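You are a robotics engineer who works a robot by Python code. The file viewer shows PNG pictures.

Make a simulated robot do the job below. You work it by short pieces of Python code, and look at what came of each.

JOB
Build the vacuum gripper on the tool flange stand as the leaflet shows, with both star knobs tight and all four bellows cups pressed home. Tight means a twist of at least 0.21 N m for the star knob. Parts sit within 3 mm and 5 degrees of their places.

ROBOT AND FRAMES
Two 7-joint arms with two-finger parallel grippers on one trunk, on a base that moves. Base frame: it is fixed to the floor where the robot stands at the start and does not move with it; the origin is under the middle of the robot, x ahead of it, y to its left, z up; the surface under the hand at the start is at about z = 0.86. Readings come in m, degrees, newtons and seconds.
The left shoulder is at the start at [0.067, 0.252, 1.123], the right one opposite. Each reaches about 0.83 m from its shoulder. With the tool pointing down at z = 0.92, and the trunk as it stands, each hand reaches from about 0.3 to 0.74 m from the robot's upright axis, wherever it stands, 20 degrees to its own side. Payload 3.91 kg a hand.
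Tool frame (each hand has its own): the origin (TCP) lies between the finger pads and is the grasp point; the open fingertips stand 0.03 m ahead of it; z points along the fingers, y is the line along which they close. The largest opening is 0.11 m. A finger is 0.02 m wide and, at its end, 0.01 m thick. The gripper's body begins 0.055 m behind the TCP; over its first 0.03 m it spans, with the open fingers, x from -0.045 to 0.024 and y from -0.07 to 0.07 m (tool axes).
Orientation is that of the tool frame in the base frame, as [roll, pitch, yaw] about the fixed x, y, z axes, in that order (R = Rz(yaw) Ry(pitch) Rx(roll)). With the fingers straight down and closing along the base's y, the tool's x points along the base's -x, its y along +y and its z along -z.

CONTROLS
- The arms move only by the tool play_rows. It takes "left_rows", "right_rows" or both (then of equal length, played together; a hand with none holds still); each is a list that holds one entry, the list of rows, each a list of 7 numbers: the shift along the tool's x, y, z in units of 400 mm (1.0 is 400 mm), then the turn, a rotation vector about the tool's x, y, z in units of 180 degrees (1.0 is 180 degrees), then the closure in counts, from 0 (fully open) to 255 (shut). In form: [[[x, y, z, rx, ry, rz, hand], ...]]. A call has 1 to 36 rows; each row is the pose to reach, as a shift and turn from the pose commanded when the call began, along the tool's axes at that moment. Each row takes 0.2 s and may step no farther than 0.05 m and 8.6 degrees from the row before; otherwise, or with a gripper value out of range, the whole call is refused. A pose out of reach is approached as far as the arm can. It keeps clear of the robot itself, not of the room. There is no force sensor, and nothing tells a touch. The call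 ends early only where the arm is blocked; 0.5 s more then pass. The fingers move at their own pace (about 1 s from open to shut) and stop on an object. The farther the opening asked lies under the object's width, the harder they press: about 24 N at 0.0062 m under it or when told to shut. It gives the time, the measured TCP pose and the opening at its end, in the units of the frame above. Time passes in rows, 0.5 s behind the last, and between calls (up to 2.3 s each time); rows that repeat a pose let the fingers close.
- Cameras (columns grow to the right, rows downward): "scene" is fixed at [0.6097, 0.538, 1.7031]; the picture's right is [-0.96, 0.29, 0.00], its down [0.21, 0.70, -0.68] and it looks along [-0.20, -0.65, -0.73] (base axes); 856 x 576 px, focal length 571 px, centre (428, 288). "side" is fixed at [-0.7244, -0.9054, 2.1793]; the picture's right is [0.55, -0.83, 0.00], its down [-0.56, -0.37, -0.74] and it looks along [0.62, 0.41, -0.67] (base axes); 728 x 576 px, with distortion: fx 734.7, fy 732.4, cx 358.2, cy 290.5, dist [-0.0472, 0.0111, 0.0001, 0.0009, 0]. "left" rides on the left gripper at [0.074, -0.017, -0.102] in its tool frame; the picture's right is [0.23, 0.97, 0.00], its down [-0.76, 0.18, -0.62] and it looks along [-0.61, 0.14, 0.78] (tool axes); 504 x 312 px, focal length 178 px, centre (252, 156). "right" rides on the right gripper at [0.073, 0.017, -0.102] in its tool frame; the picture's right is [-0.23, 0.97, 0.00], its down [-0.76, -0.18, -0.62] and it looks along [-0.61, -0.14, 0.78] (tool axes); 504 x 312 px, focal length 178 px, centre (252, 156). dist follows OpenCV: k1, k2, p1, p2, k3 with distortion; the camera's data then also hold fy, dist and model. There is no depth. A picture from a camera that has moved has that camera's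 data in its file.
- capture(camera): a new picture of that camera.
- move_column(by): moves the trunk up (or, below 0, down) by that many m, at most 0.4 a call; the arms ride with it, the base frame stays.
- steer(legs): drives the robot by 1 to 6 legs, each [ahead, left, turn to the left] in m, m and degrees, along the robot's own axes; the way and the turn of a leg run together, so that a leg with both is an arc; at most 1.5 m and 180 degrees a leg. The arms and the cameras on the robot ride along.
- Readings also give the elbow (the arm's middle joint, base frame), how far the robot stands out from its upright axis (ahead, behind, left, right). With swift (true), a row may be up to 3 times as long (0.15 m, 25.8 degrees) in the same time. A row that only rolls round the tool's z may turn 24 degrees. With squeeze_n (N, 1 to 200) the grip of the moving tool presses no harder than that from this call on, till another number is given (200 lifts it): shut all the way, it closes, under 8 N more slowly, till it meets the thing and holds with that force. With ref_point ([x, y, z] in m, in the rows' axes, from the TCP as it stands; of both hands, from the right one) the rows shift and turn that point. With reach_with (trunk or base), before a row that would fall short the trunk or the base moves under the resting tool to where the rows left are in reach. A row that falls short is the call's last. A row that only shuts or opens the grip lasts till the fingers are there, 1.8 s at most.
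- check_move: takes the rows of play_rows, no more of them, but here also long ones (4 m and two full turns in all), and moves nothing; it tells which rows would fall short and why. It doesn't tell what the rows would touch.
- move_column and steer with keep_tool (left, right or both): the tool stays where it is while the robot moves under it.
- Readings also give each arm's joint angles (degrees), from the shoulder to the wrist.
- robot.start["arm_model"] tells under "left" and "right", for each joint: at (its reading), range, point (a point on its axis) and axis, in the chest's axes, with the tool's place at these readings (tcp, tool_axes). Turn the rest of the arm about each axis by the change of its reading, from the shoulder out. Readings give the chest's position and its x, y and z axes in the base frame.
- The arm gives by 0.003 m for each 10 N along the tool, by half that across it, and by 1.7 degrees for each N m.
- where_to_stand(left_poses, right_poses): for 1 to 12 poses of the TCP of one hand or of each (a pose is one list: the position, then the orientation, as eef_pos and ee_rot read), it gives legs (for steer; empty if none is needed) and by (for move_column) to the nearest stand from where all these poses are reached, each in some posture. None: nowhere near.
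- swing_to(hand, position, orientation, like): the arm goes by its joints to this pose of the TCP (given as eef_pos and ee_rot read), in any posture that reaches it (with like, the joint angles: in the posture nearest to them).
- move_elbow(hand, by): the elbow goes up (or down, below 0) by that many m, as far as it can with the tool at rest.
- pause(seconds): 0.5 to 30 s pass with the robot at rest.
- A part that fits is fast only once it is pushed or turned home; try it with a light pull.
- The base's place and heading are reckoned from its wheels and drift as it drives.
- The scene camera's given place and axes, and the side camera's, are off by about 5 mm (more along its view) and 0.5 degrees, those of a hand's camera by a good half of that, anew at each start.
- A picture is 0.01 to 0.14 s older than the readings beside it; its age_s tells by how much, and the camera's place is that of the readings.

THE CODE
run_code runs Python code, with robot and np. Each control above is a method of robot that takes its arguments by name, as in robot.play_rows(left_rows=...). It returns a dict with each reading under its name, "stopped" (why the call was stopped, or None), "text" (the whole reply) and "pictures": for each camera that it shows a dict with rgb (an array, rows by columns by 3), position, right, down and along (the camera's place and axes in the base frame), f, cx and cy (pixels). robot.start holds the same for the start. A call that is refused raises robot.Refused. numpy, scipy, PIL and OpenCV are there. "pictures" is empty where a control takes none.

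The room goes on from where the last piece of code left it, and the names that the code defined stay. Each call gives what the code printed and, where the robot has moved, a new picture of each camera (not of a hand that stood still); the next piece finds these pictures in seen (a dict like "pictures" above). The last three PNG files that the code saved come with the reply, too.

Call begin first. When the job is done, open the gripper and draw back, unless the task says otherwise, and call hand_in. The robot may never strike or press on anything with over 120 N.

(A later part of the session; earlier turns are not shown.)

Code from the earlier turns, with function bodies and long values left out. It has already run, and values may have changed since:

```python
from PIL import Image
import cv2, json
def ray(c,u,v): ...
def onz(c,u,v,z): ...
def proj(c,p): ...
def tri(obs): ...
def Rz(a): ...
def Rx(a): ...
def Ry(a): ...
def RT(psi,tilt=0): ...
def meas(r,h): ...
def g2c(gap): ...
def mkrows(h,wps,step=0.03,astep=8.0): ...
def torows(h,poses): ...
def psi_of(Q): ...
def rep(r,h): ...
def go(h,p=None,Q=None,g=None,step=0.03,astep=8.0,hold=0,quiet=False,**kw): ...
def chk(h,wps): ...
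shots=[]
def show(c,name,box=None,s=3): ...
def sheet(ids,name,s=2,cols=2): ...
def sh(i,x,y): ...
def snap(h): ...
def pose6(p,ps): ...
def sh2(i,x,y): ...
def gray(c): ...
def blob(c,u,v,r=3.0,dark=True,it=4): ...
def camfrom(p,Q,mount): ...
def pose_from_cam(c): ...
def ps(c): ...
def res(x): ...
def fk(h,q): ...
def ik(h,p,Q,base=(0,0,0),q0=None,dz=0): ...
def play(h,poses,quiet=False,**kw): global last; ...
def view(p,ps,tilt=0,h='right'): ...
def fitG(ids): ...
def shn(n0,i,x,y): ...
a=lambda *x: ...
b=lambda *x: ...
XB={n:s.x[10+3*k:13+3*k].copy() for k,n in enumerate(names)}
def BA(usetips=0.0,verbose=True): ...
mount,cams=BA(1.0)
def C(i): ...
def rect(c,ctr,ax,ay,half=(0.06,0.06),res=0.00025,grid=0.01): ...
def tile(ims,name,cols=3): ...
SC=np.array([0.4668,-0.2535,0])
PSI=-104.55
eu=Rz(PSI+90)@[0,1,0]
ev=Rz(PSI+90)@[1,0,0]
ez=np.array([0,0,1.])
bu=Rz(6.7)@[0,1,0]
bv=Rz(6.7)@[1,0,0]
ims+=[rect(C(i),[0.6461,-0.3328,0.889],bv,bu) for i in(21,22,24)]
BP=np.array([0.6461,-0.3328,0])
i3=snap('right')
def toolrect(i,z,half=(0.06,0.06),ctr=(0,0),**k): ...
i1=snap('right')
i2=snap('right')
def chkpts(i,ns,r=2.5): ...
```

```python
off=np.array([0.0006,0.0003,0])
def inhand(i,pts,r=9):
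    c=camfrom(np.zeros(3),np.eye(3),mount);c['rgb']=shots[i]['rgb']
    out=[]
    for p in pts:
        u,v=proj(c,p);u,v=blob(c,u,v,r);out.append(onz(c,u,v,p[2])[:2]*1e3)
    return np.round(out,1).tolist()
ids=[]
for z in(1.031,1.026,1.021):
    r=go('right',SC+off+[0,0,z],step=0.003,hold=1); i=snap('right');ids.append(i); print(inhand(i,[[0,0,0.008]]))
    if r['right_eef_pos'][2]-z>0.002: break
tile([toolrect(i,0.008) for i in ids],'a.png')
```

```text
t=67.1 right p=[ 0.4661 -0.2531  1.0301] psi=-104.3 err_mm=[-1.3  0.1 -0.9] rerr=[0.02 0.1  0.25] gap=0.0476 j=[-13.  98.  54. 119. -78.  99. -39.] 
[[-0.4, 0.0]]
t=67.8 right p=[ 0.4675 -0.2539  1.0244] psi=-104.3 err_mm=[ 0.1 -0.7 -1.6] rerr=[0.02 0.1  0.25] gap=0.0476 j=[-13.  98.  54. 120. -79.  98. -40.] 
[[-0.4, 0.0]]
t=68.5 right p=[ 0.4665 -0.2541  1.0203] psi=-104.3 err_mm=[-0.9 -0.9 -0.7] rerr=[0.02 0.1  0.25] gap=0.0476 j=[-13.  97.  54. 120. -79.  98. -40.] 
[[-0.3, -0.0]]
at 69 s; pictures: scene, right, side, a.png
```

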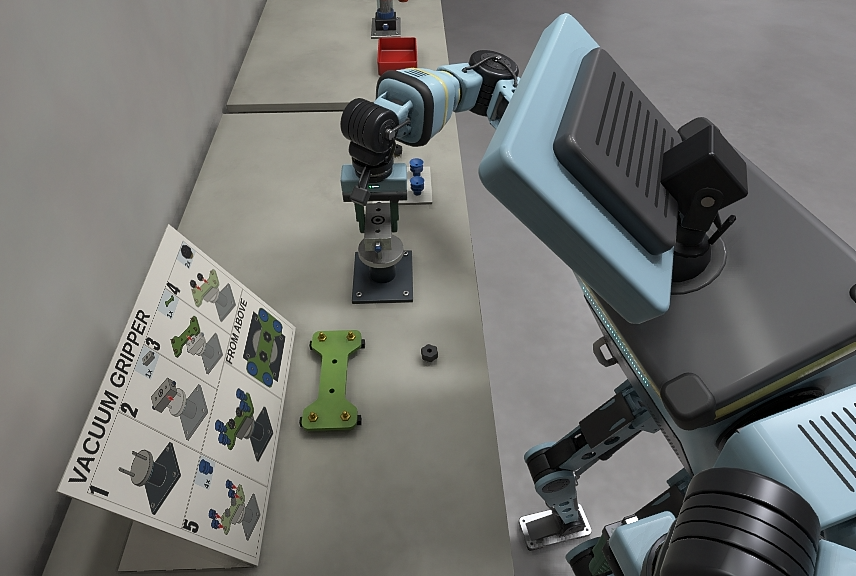

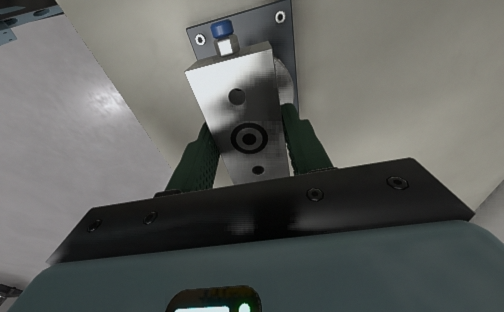

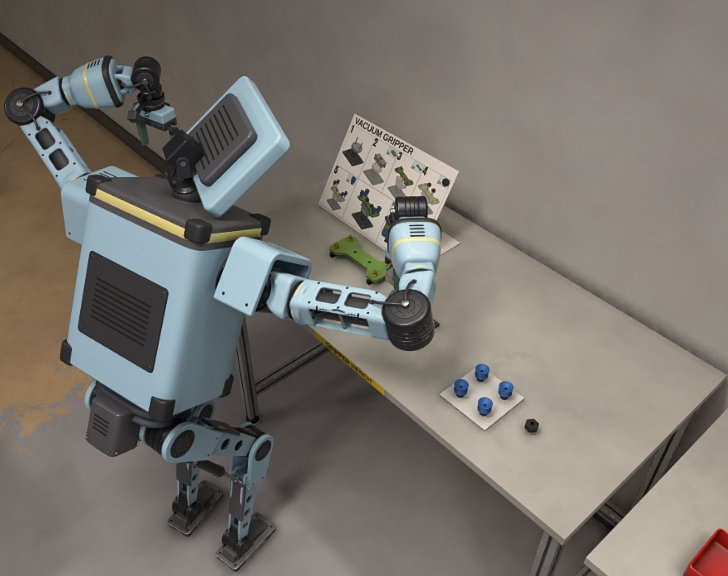

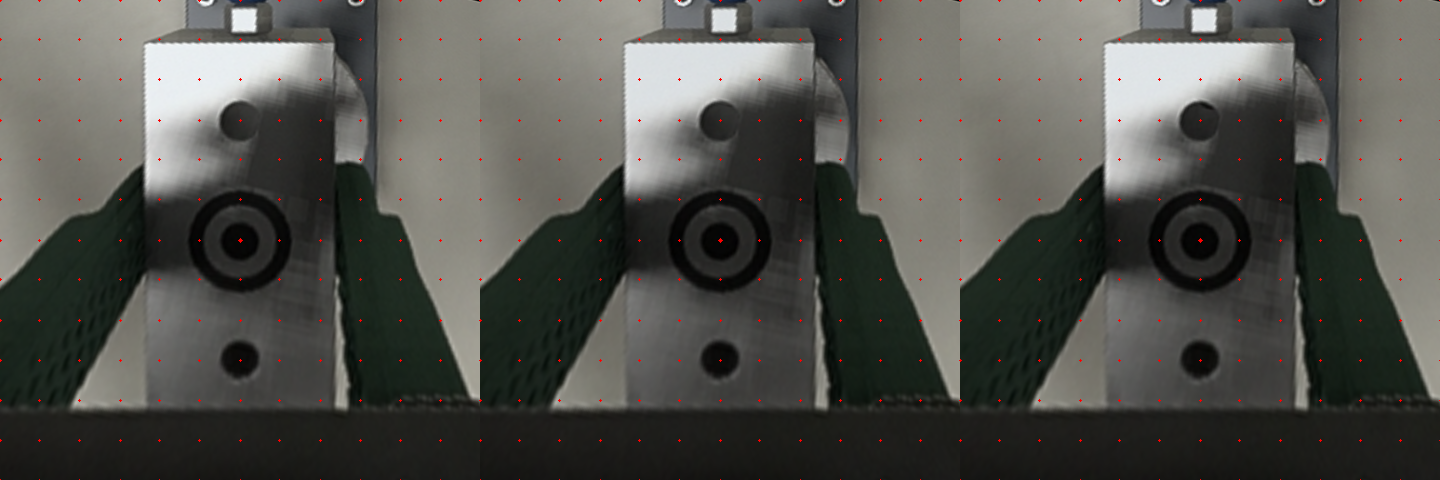

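```python
ids=[]
for z in(1.010,0.998,0.987,0.983,0.981):
    r=go('right',SC+off+[0,0,z],step=0.004,hold=1); i=snap('right');ids.append(i); print(inhand(i,[[0,0,0.008]]))
    if r['right_eef_pos'][2]-z>0.0015: break
tile([toolrect(i,0.008) for i in ids],'a.png')
```

```text
t=69.6 right p=[ 0.4671 -0.253   1.0084] psi=-104.3 err_mm=[-0.3  0.2 -1.6] rerr=[0.02 0.1  0.25] gap=0.0476 j=[-14.  97.  53. 120. -80.  96. -40.] 
[[-0.4, 0.0]]
t=70.7 right p=[ 0.4664 -0.2524  0.9979] psi=-104.3 err_mm=[-1.   0.8 -0.1] rerr=[0.02 0.1  0.25] gap=0.0476 j=[-15.  96.  51. 121. -82.  95. -40.] 
[[-0.4, 0.0]]
t=71.6 right p=[ 0.4675 -0.2539  0.9859] psi=-104.3 err_mm=[ 0.1 -0.7 -1.1] rerr=[0.02 0.1  0.25] gap=0.0476 j=[-16.  96.  50. 121. -83.  93. -40.] 
[[-0.4, 0.0]]
t=72.1 right p=[ 0.4666 -0.2521  0.9817] psi=-104.3 err_mm=[-0.8  1.1 -1.3] rerr=[0.02 0.1  0.25] gap=0.0476 j=[-16.  96.  50. 122. -83.  93. -39.] 
[[-0.3, -0.0]]
t=72.7 right p=[ 0.4667 -0.252   0.9814] psi=-104.3 err_mm=[-0.7  1.2  0.4] rerr=[-0.1   0.02  0.25] gap=0.0476 j=[-16.  96.  50. 122. -83.  93. -39.] 
[[-0.3, -0.0]]
at 73 s; pictures: scene, right, side, a.png
```

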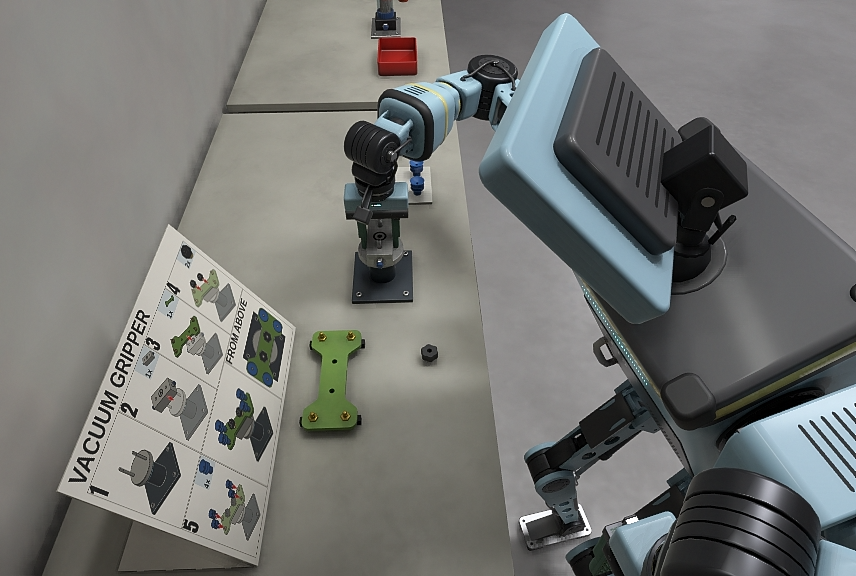

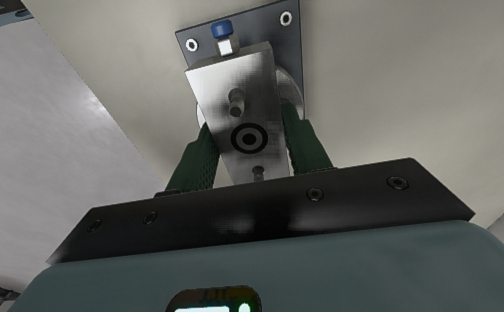

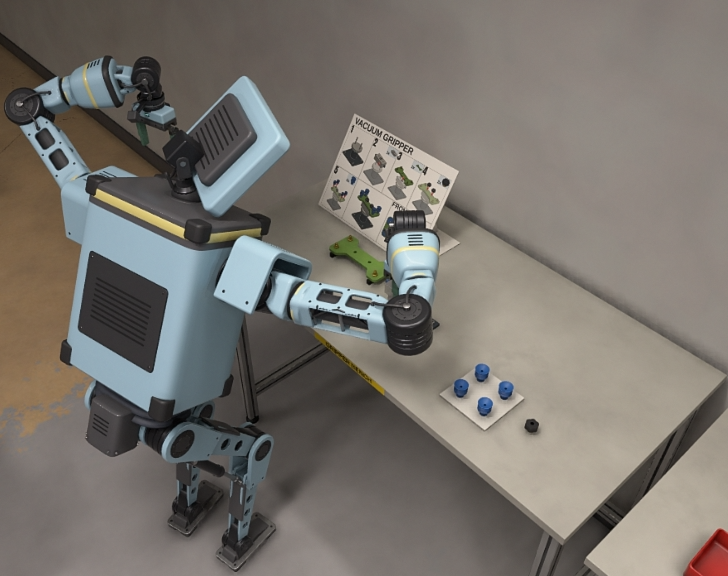

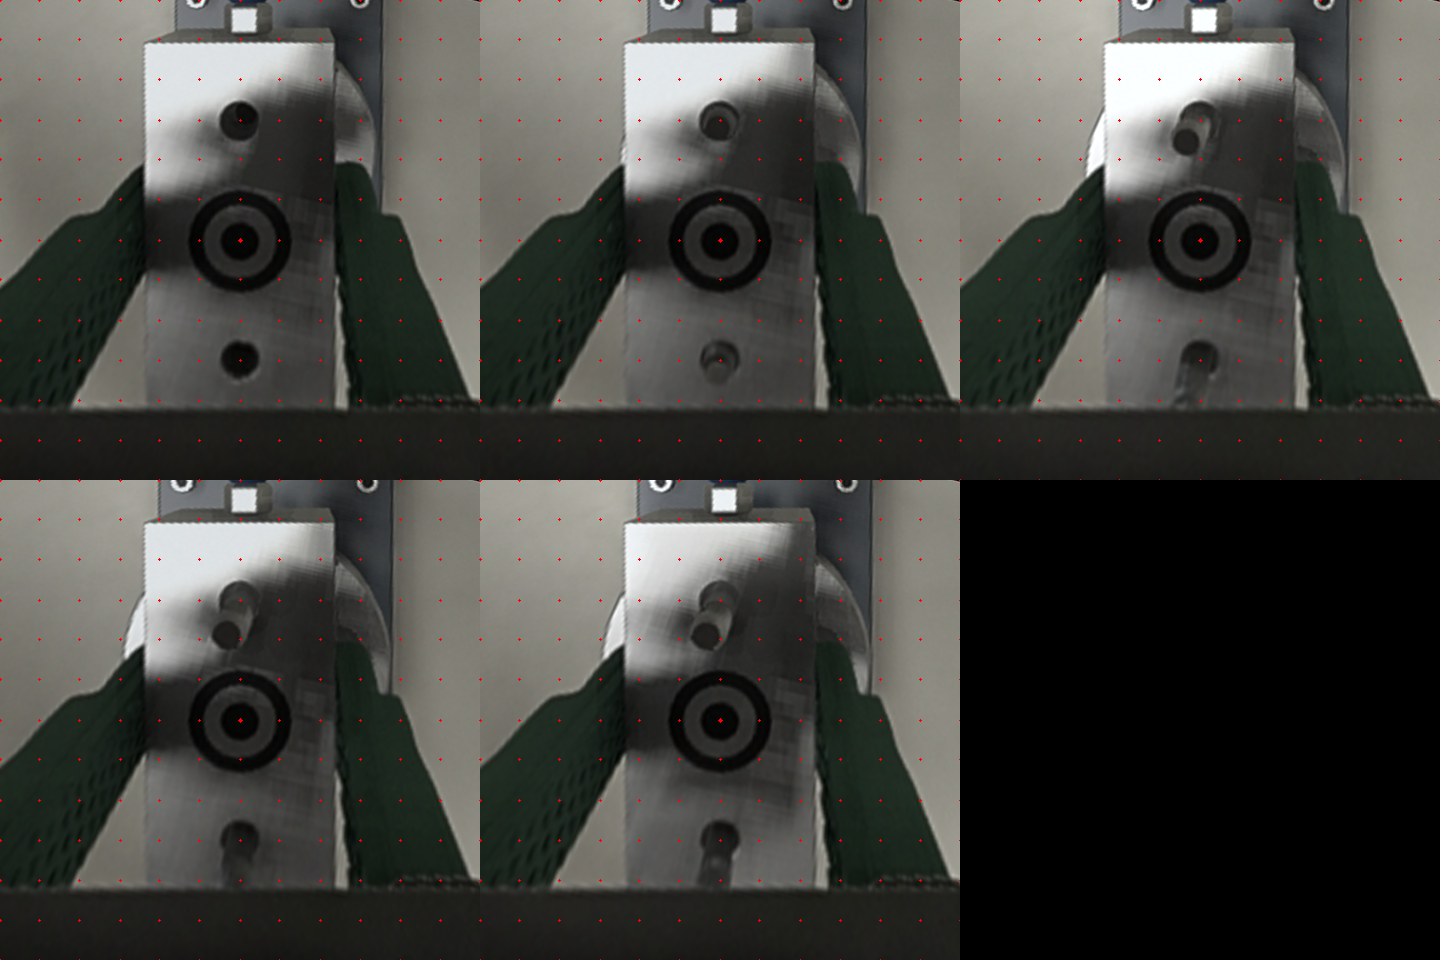

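```python
go('right',g=g2c(0.075),hold=2)
go('right',SC+[0,0,1.06],step=0.02,hold=1); ib=snap('right')
PC=np.array([0.607,-0.032,0])
go('right',[0.56,-0.10,1.06])
n0=len(shots)
view([0.60,-0.04,1.03],-105)
view(PC+[0,0,0.96],-105)
view([0.575,-0.03,0.97],-60)
view([0.55,-0.02,0.97],-15)
print(ib,n0)
sheet([ib]+list(range(n0,n0+4)),'a.png',s=1.5)
```

```text
t=73.9 right p=[ 0.4663 -0.2518  0.9815] psi=-104.3 err_mm=[-1.1  1.4  0.5] rerr=[-0.1   0.02  0.25] gap=0.0747 j=[-16.  96.  50. 122. -84.  92. -39.] 
t=75.1 right p=[ 0.4668 -0.2541  1.0606] psi=-104.3 err_mm=[ 0.  -0.6  0.6] rerr=[-0.15 -0.17  0.25] gap=0.0747 j=[-11.  99.  58. 118. -75. 103. -39.] 
t=76.9 right p=[ 0.5593 -0.1011  1.0588] psi=-104.4 err_mm=[-0.7 -1.1 -1.2] rerr=[-0.12 -0.07  0.15] gap=0.0747 j=[-25. 130.  63. 107. -67.  86. -25.] 
t=78.4 right p=[ 0.6001 -0.0408  1.0299] psi=-104.9 err_mm=[ 0.1 -0.8 -0.1] rerr=[-0.1   0.03  0.1 ] gap=0.0747 j=[-32. 142.  64.  98. -68.  81. -22.] 
t=79.7 right p=[ 0.6064 -0.0328  0.9597] psi=-104.9 err_mm=[-0.6 -0.8 -0.3] rerr=[-0.1   0.03  0.1 ] gap=0.0747 j=[-39. 143.  61.  98. -73.  74. -20.] 
t=81.5 right p=[ 0.5748 -0.0291  0.9689] psi=-60.0 err_mm=[-0.2  0.9 -1.1] rerr=[-0.05  0.09 -0.  ] gap=0.0747 j=[-38. 140.  64. 106. -75.  76. -60.] 
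t=83.2 right p=[ 0.5505 -0.0194  0.9697] psi=-15.0 err_mm=[ 0.5  0.6 -0.3] rerr=[ 0.15  0.17 -0.  ] gap=0.0747 j=[ -40.  138.   67.  112.  -76.   78. -100.] 
38 39
at 83 s; pictures: scene, right, side, a.png
```

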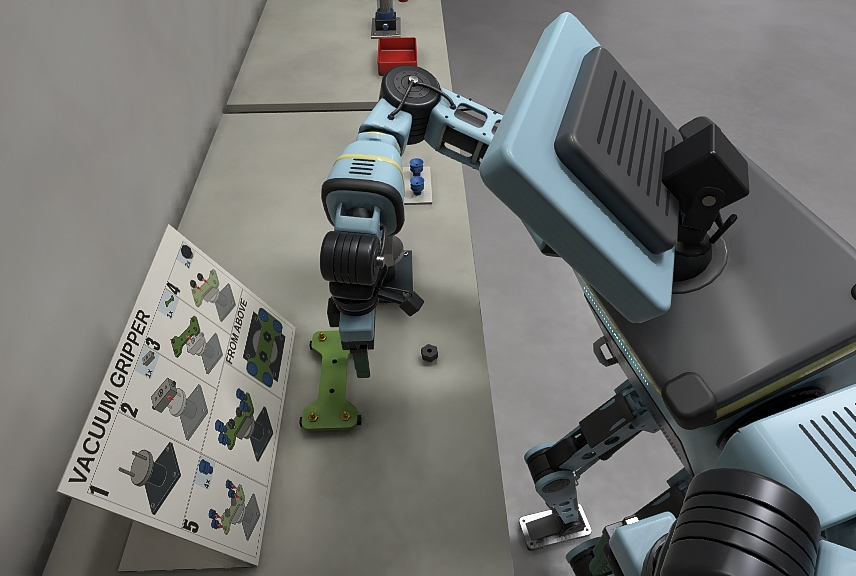

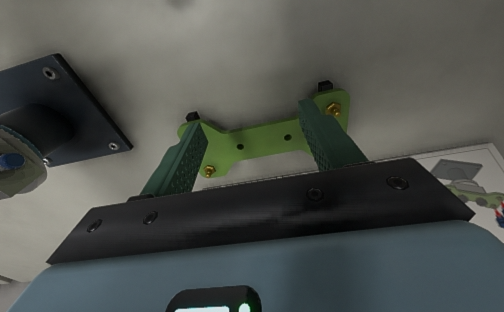

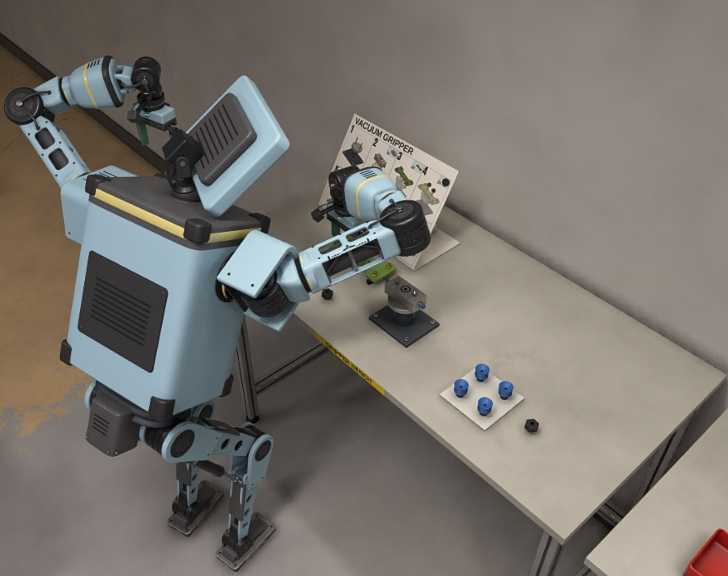

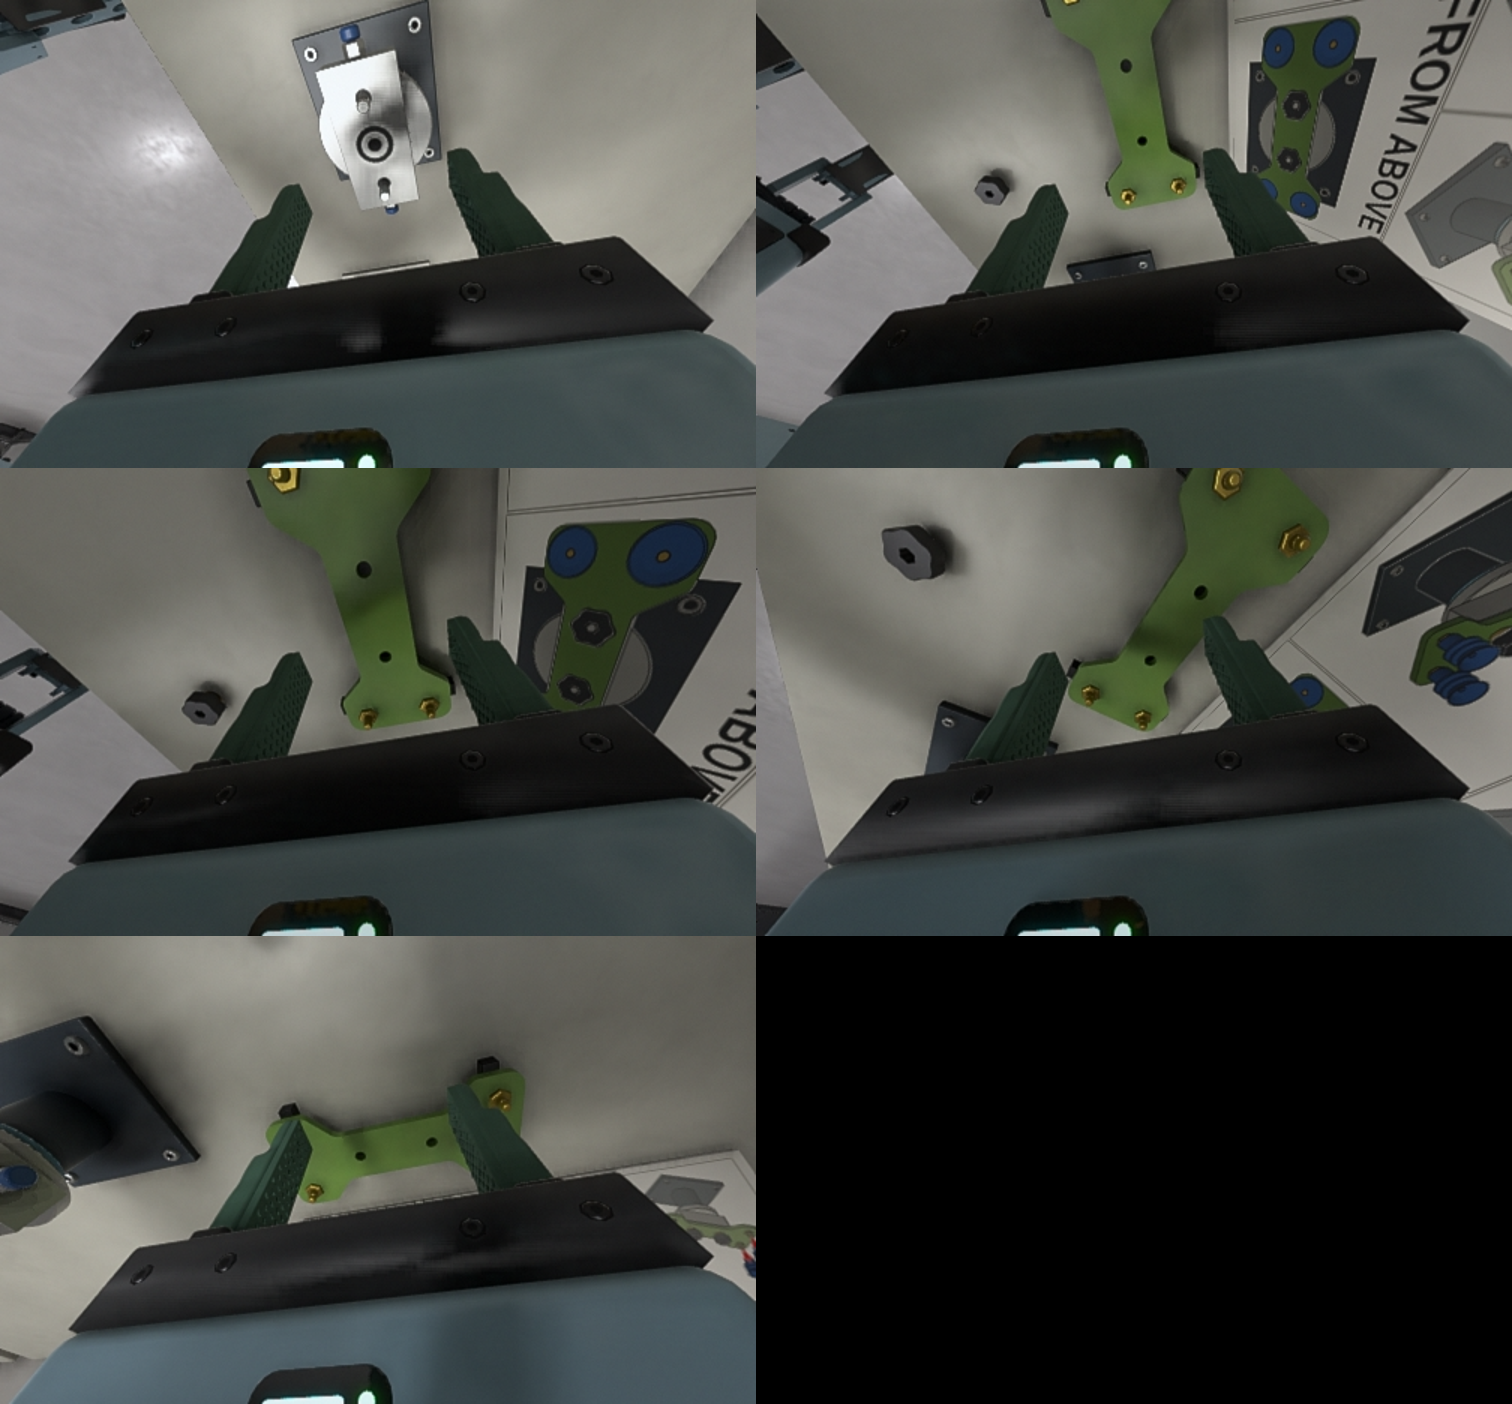

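```python
a=lambda *x: shn(38,*x)
def trib(obs,r=None,dark=True):
    o=[]
    for i,u,v in obs:
        c=C(i)
        if r: u,v=blob(c,u,v,r,dark)
        o.append((c,u,v))
    p,res=tri(o); print(p,np.array(res).tolist()); return p
hP=trib([a(39,1126,66),a(40,364,569),a(41,1200,592),a(42,432,1142)],6)
hM=trib([a(39,1142,141),a(40,385,657),a(41,1150,660),a(42,360,1156)],5)
kL=trib([a(39,990,194),a(40,200,714),a(41,907,555)])
PC=(hP+hM)/2; d=hP-hM; pa=np.degrees(np.arctan2(d[1],d[0])); print(PC,np.linalg.norm(d),pa-180)
pu=d/np.linalg.norm(d);pu[2]=0;pv=np.cross(pu,ez)
tile([rect(C(i),PC,pv,pu,(0.06,0.12),0.0003) for i in(39,40,41,42)],'a.png',4)
tile([rect(C(i),PC-pv*0.02,pu,ez,(0.12,0.04),0.0002) for i in(42,16)],'b.png',1)
```

```text
[ 0.6143 -0.003   0.8822] [[0.2, 0.8], [0.2, 0.3], [0.3, -0.3], [0.5, -0.3]]
[ 0.5994 -0.0607  0.8817] [[0.2, 0.5], [-0.2, 0.4], [0.5, -0.3], [0.3, -0.4]]
[ 0.4344 -0.0351  0.8819] [[-0.1, 0.3], [0.1, 0.1], [0.6, -0.5]]
[ 0.6068 -0.0318  0.8819] 0.05953067869093907 -104.45909394034223
at 83 s; pictures: a.png, b.png
```

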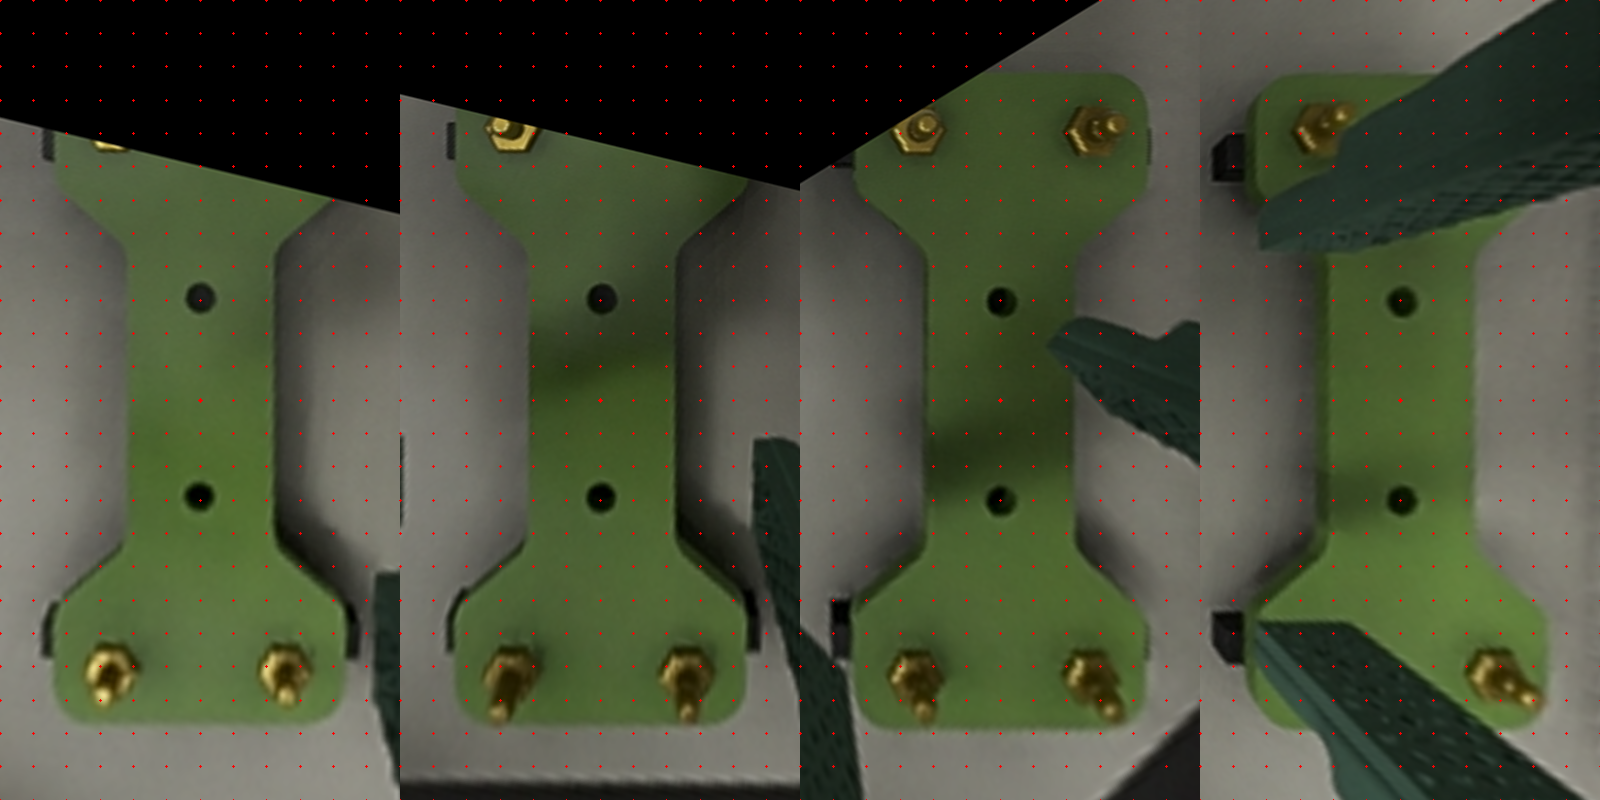

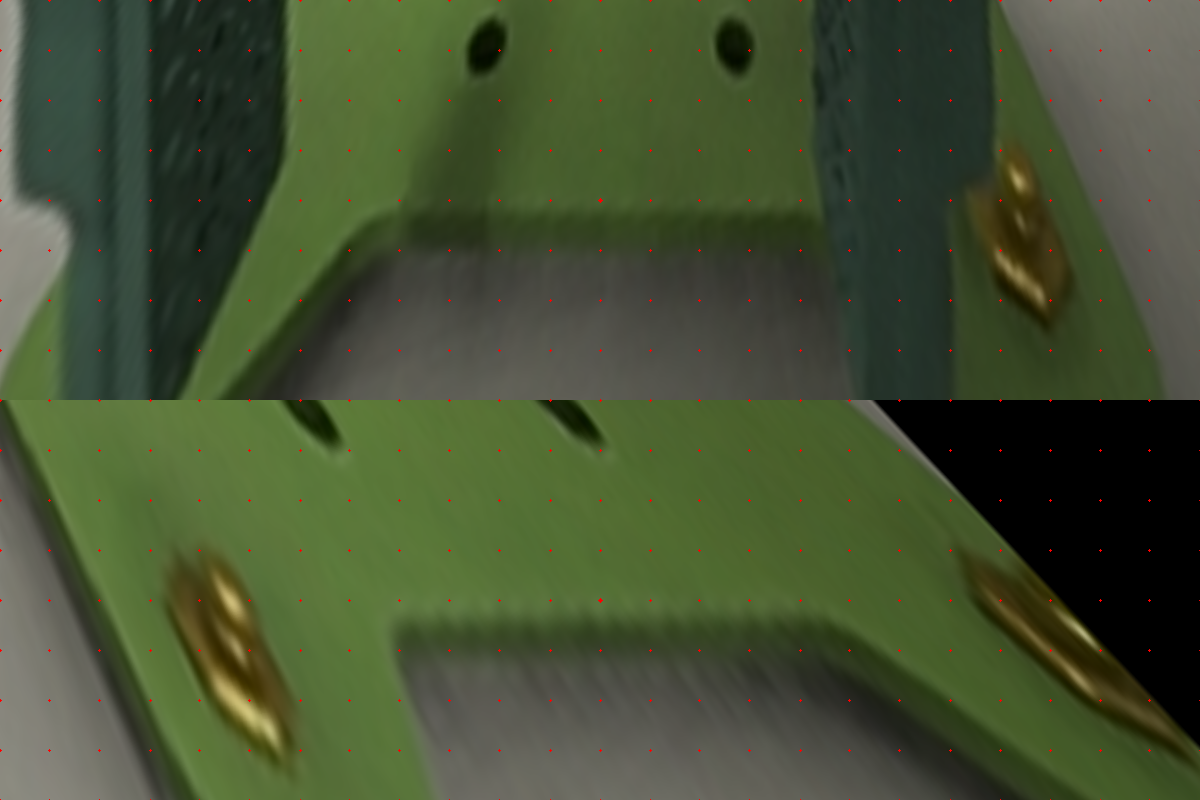

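```python
PCx=np.array([0.6070,-0.0316,0])
go('right',[0.57,-0.03,0.97],RT(-60))
go('right',PCx+[0,0,0.96],RT(-104.5),g=g2c(0.066),hold=1)
go('right',PCx+[0,0,0.9037],step=0.015,hold=2); i1=snap('right')
go('right',g=255,hold=3,squeeze_n=35); i2=snap('right')
go('right',PCx+[0,0,0.915],step=0.005,hold=1)
go('right',PCx+[0,0,0.94],step=0.012,hold=2); i3=snap('right')
tile([toolrect(i,0.0212,(0.06,0.10)) for i in(i1,i2,i3)],'a.png'); print(i1,i2,i3)
for i in(i1,i2,i3): print(inhand(i,[[0.03,0,0.0212],[-0.03,0,0.0212]],8))
```

```text
t=85.0 right p=[ 0.5686 -0.0304  0.9686] psi=-59.9 err_mm=[-1.4 -0.4 -1.4] rerr=[ 0.27 -0.07  0.1 ] gap=0.0747 j=[-38. 139.  64. 108. -75.  76. -59.] 
t=86.7 right p=[ 0.6068 -0.0326  0.9596] psi=-104.7 err_mm=[-0.2 -1.  -0.4] rerr=[ 0.27  0.24 -0.2 ] gap=0.0653 j=[-39. 144.  61.  98. -73.  74. -21.] 
t=88.4 right p=[ 0.6066 -0.0308  0.9047] psi=-104.6 err_mm=[-0.4  0.8  1. ] rerr=[ 0.15  0.17 -0.1 ] gap=0.0653 j=[-45. 144.  60.  98. -78.  69. -19.] 
t=89.7 right p=[ 0.6056 -0.0312  0.903 ] psi=-104.6 err_mm=[-1.4  0.4 -0.7] rerr=[ 0.15  0.17 -0.1 ] gap=0.0436 j=[-45. 144.  60.  98. -78.  69. -19.] 
t=90.8 right p=[ 0.6062 -0.0321  0.9133] psi=-104.6 err_mm=[-0.8 -0.5 -1.7] rerr=[ 0.15  0.17 -0.1 ] gap=0.0436 j=[-44. 144.  60.  98. -77.  70. -19.] 
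t=91.9 right p=[ 0.6065 -0.0312  0.9397] psi=-104.6 err_mm=[-0.5  0.4 -0.3] rerr=[ 0.15  0.17 -0.1 ] gap=0.0436 j=[-41. 144.  60.  99. -75.  72. -20.] 
43 44 45
[[30.7, 0.5], [-28.5, 1.3]]
[[30.2, -0.4], [-29.1, 0.1]]
[[29.6, 1.4], [-29.4, 0.2]]
at 92 s; pictures: scene, right, side, a.png
```

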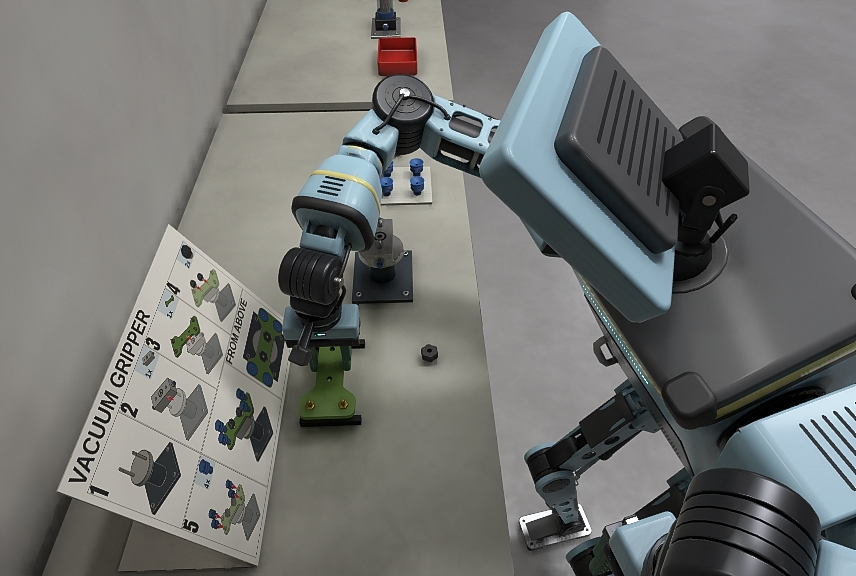

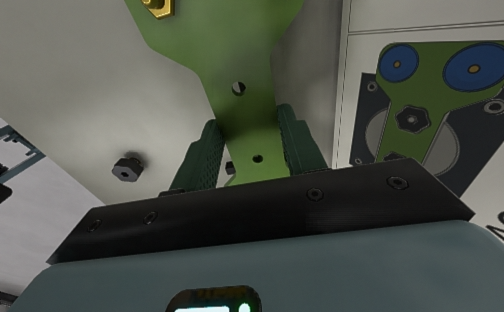

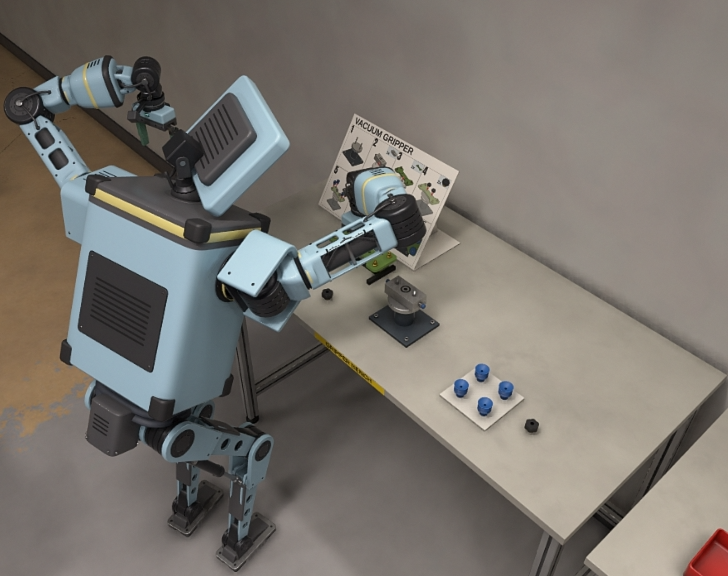

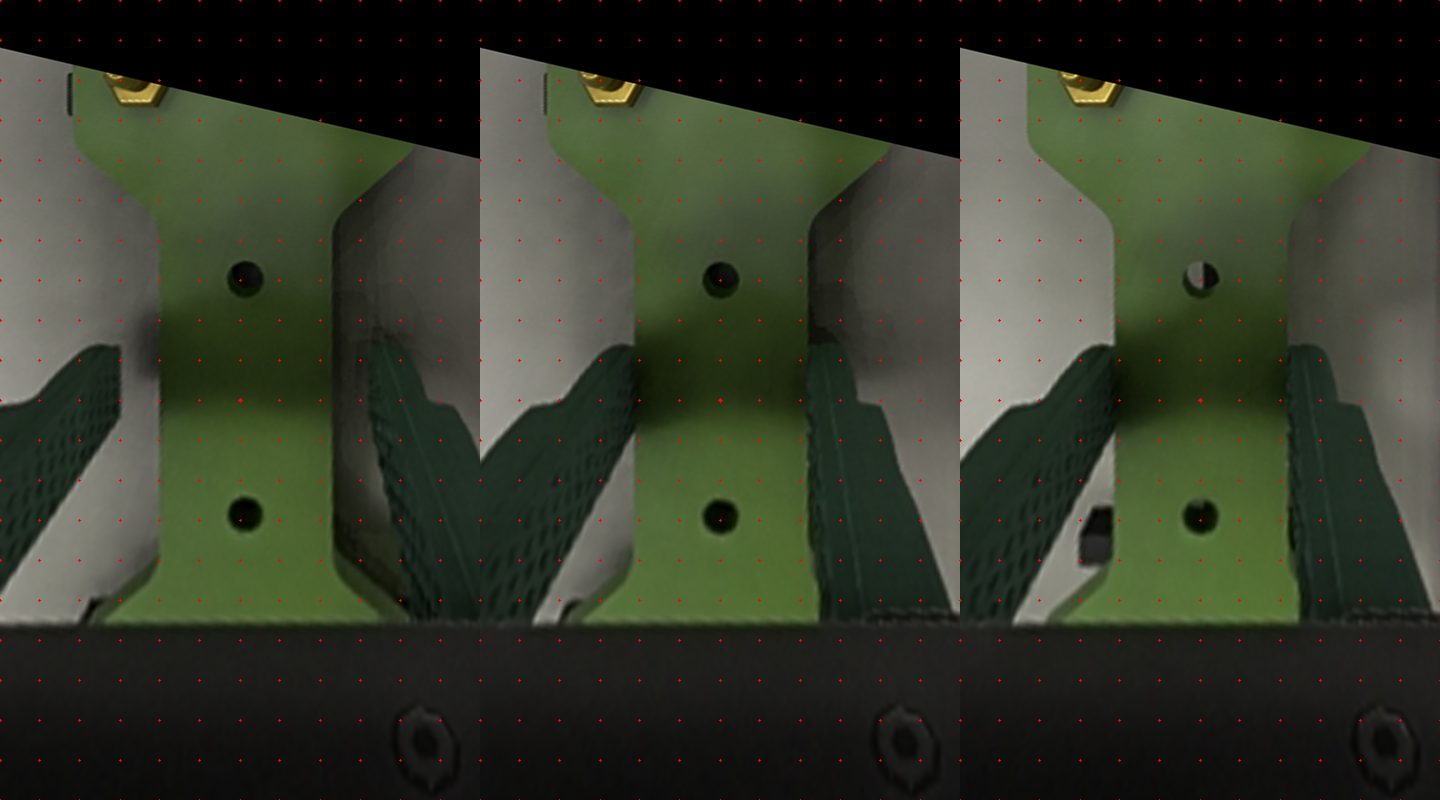

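```python
for i in (30,31,32,33,34,35,36,37,38): chkpts(i,['sA','sD'],3)
go('right',PCx+[0,0,1.05],step=0.02)
go('right',SC+off+[0,0,1.05],RT(PSI),step=0.02,hold=1); i1=snap('right')
go('right',SC+off+[0,0,1.026],step=0.008,hold=2); i2=snap('right')
tile([toolrect(i,0.0226,(0.06,0.10)) for i in(i1,i2)],'a.png',2)
```

```text
30 sA [202.2  39.6] hand is off by mm [-0.5  0.1]
30 sD [279.3  17.5] hand is off by mm [-0.6  0.4]
31 sA [201.3  40. ] hand is off by mm [-0.3 -0.1]
31 sD [279.9  17.6] hand is off by mm [-0.4  0.1]
32 sA [200.3  40.5] hand is off by mm [-0.1 -0.5]
32 sD [280.4  17.6] hand is off by mm [-0.  -0.3]
33 sA [198.   41.6] hand is off by mm [-0.4  0.3]
33 sD [281.7  17.7] hand is off by mm [-0.4  0.4]
34 sA [195.2  42.9] hand is off by mm [-0.2  0.3]
34 sD [283.3  17.9] hand is off by mm [-0.7  0.2]
35 sA [192.4  44.3] hand is off by mm [ 0.3 -0.4]
35 sD [284.9  18. ] hand is off by mm [ 0.  -0.5]
36 sA [191.3  44.8] hand is off by mm [-0.5  0.7]
36 sD [285.5  18.1] hand is off by mm [-1.1  1.1]
37 sA [190.7  45.1] hand is off by mm [-0.7  0.6]
37 sD [285.8  18.1] hand is off by mm [-0.2  0.6]
38 sA [207.4  36.7] hand is off by mm [ 0.3 -0.4]
38 sD [277.   16.8] hand is off by mm [ 0.5 -0.3]
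t=93.5 right p=[ 0.6072 -0.0319  1.0496] psi=-104.6 err_mm=[ 0.2 -0.3 -0.4] rerr=[ 0.15  0.17 -0.1 ] gap=0.0436 j=[-31. 144.  65.  95. -65.  83. -24.] 
t=96.9 right p=[ 0.467  -0.2528  1.0497] psi=-104.6 err_mm=[-0.4  0.4 -0.3] rerr=[ 0.05  0.19 -0.05] gap=0.0436 j=[-15.  99.  59. 118. -76. 101. -39.] 
t=98.0 right p=[ 0.4668 -0.2536  1.0243] psi=-104.6 err_mm=[-0.6 -0.4 -1.7] rerr=[ 0.05  0.19 -0.05] gap=0.0436 j=[-16.  97.  56. 120. -79.  98. -39.]
at 98 s; pictures: scene, right, side, a.png
```

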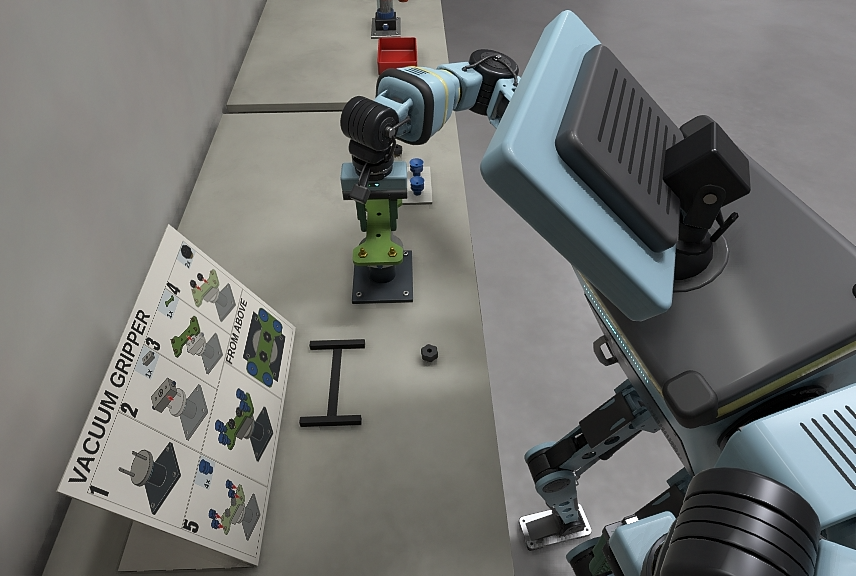

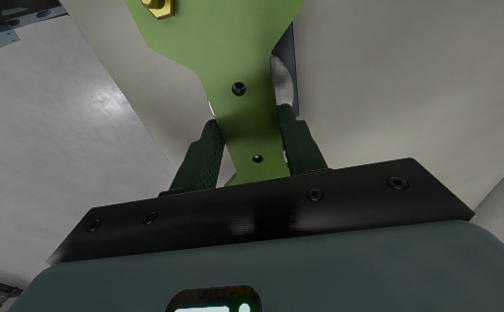

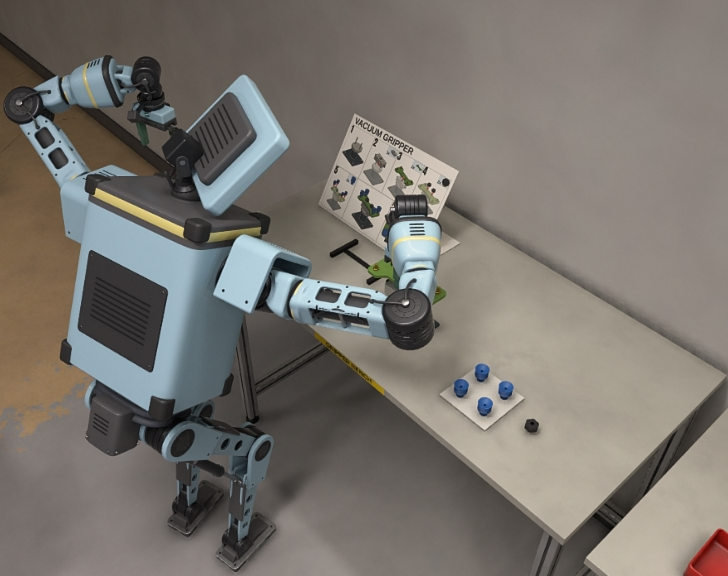

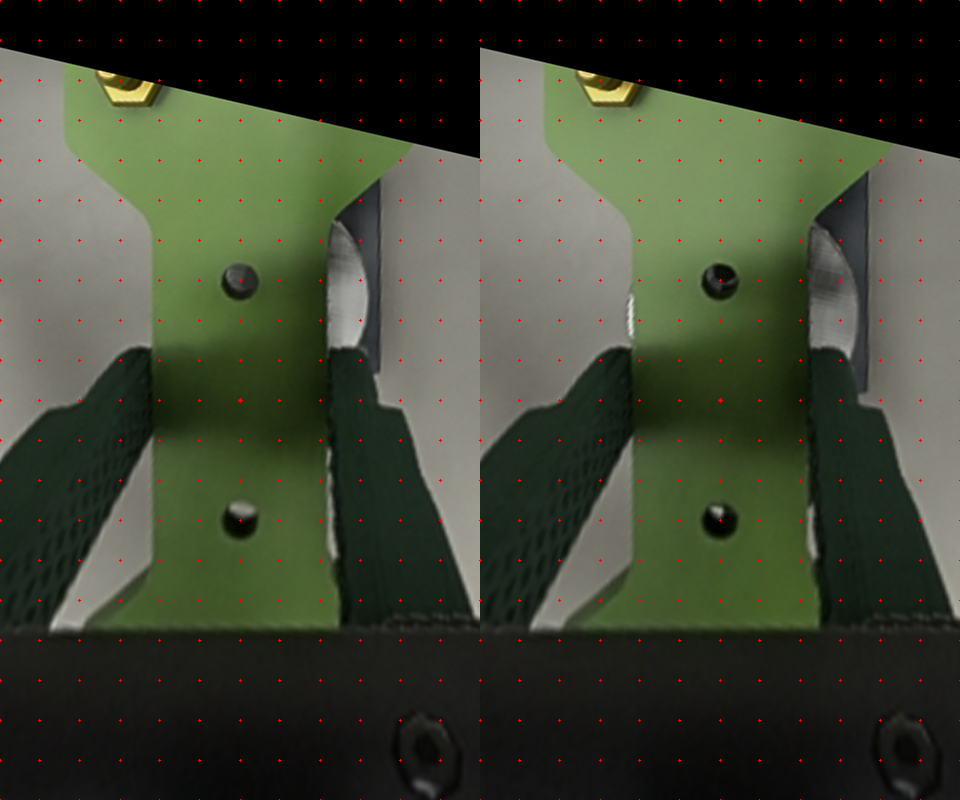

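```python
ids=[]
for z in(1.022,1.019,1.016,1.012):
    r=go('right',SC+off+[0,0,z],step=0.002,hold=1); i=snap('right');ids.append(i)
    if r['right_eef_pos'][2]-z>0.0012: break
tile([toolrect(i,0.0226,(0.04,0.09),res=0.0002) for i in ids],'a.png',4)
```

```text
t=98.7 right p=[ 0.4664 -0.2533  1.022 ] psi=-104.6 err_mm=[-1.  -0.1  0. ] rerr=[ 0.15  0.17 -0.05] gap=0.0436 j=[-16.  97.  56. 120. -79.  98. -39.] 
t=99.4 right p=[ 0.4674 -0.2537  1.0185] psi=-104.6 err_mm=[ 0.  -0.5 -0.5] rerr=[ 0.15  0.17 -0.05] gap=0.0436 j=[-17.  97.  56. 120. -80.  97. -39.] 
t=100.3 right p=[ 0.4674 -0.2537  1.0153] psi=-104.6 err_mm=[ 0.  -0.5 -0.7] rerr=[ 0.15  0.17 -0.05] gap=0.0436 j=[-17.  97.  56. 120. -80.  97. -39.] 
t=101.0 right p=[ 0.4659 -0.2541  1.0117] psi=-104.6 err_mm=[-1.5 -0.9 -0.3] rerr=[ 0.15  0.17 -0.05] gap=0.0436 j=[-17.  97.  55. 120. -80.  96. -39.]
at 101 s; pictures: scene, right, side, a.png
```

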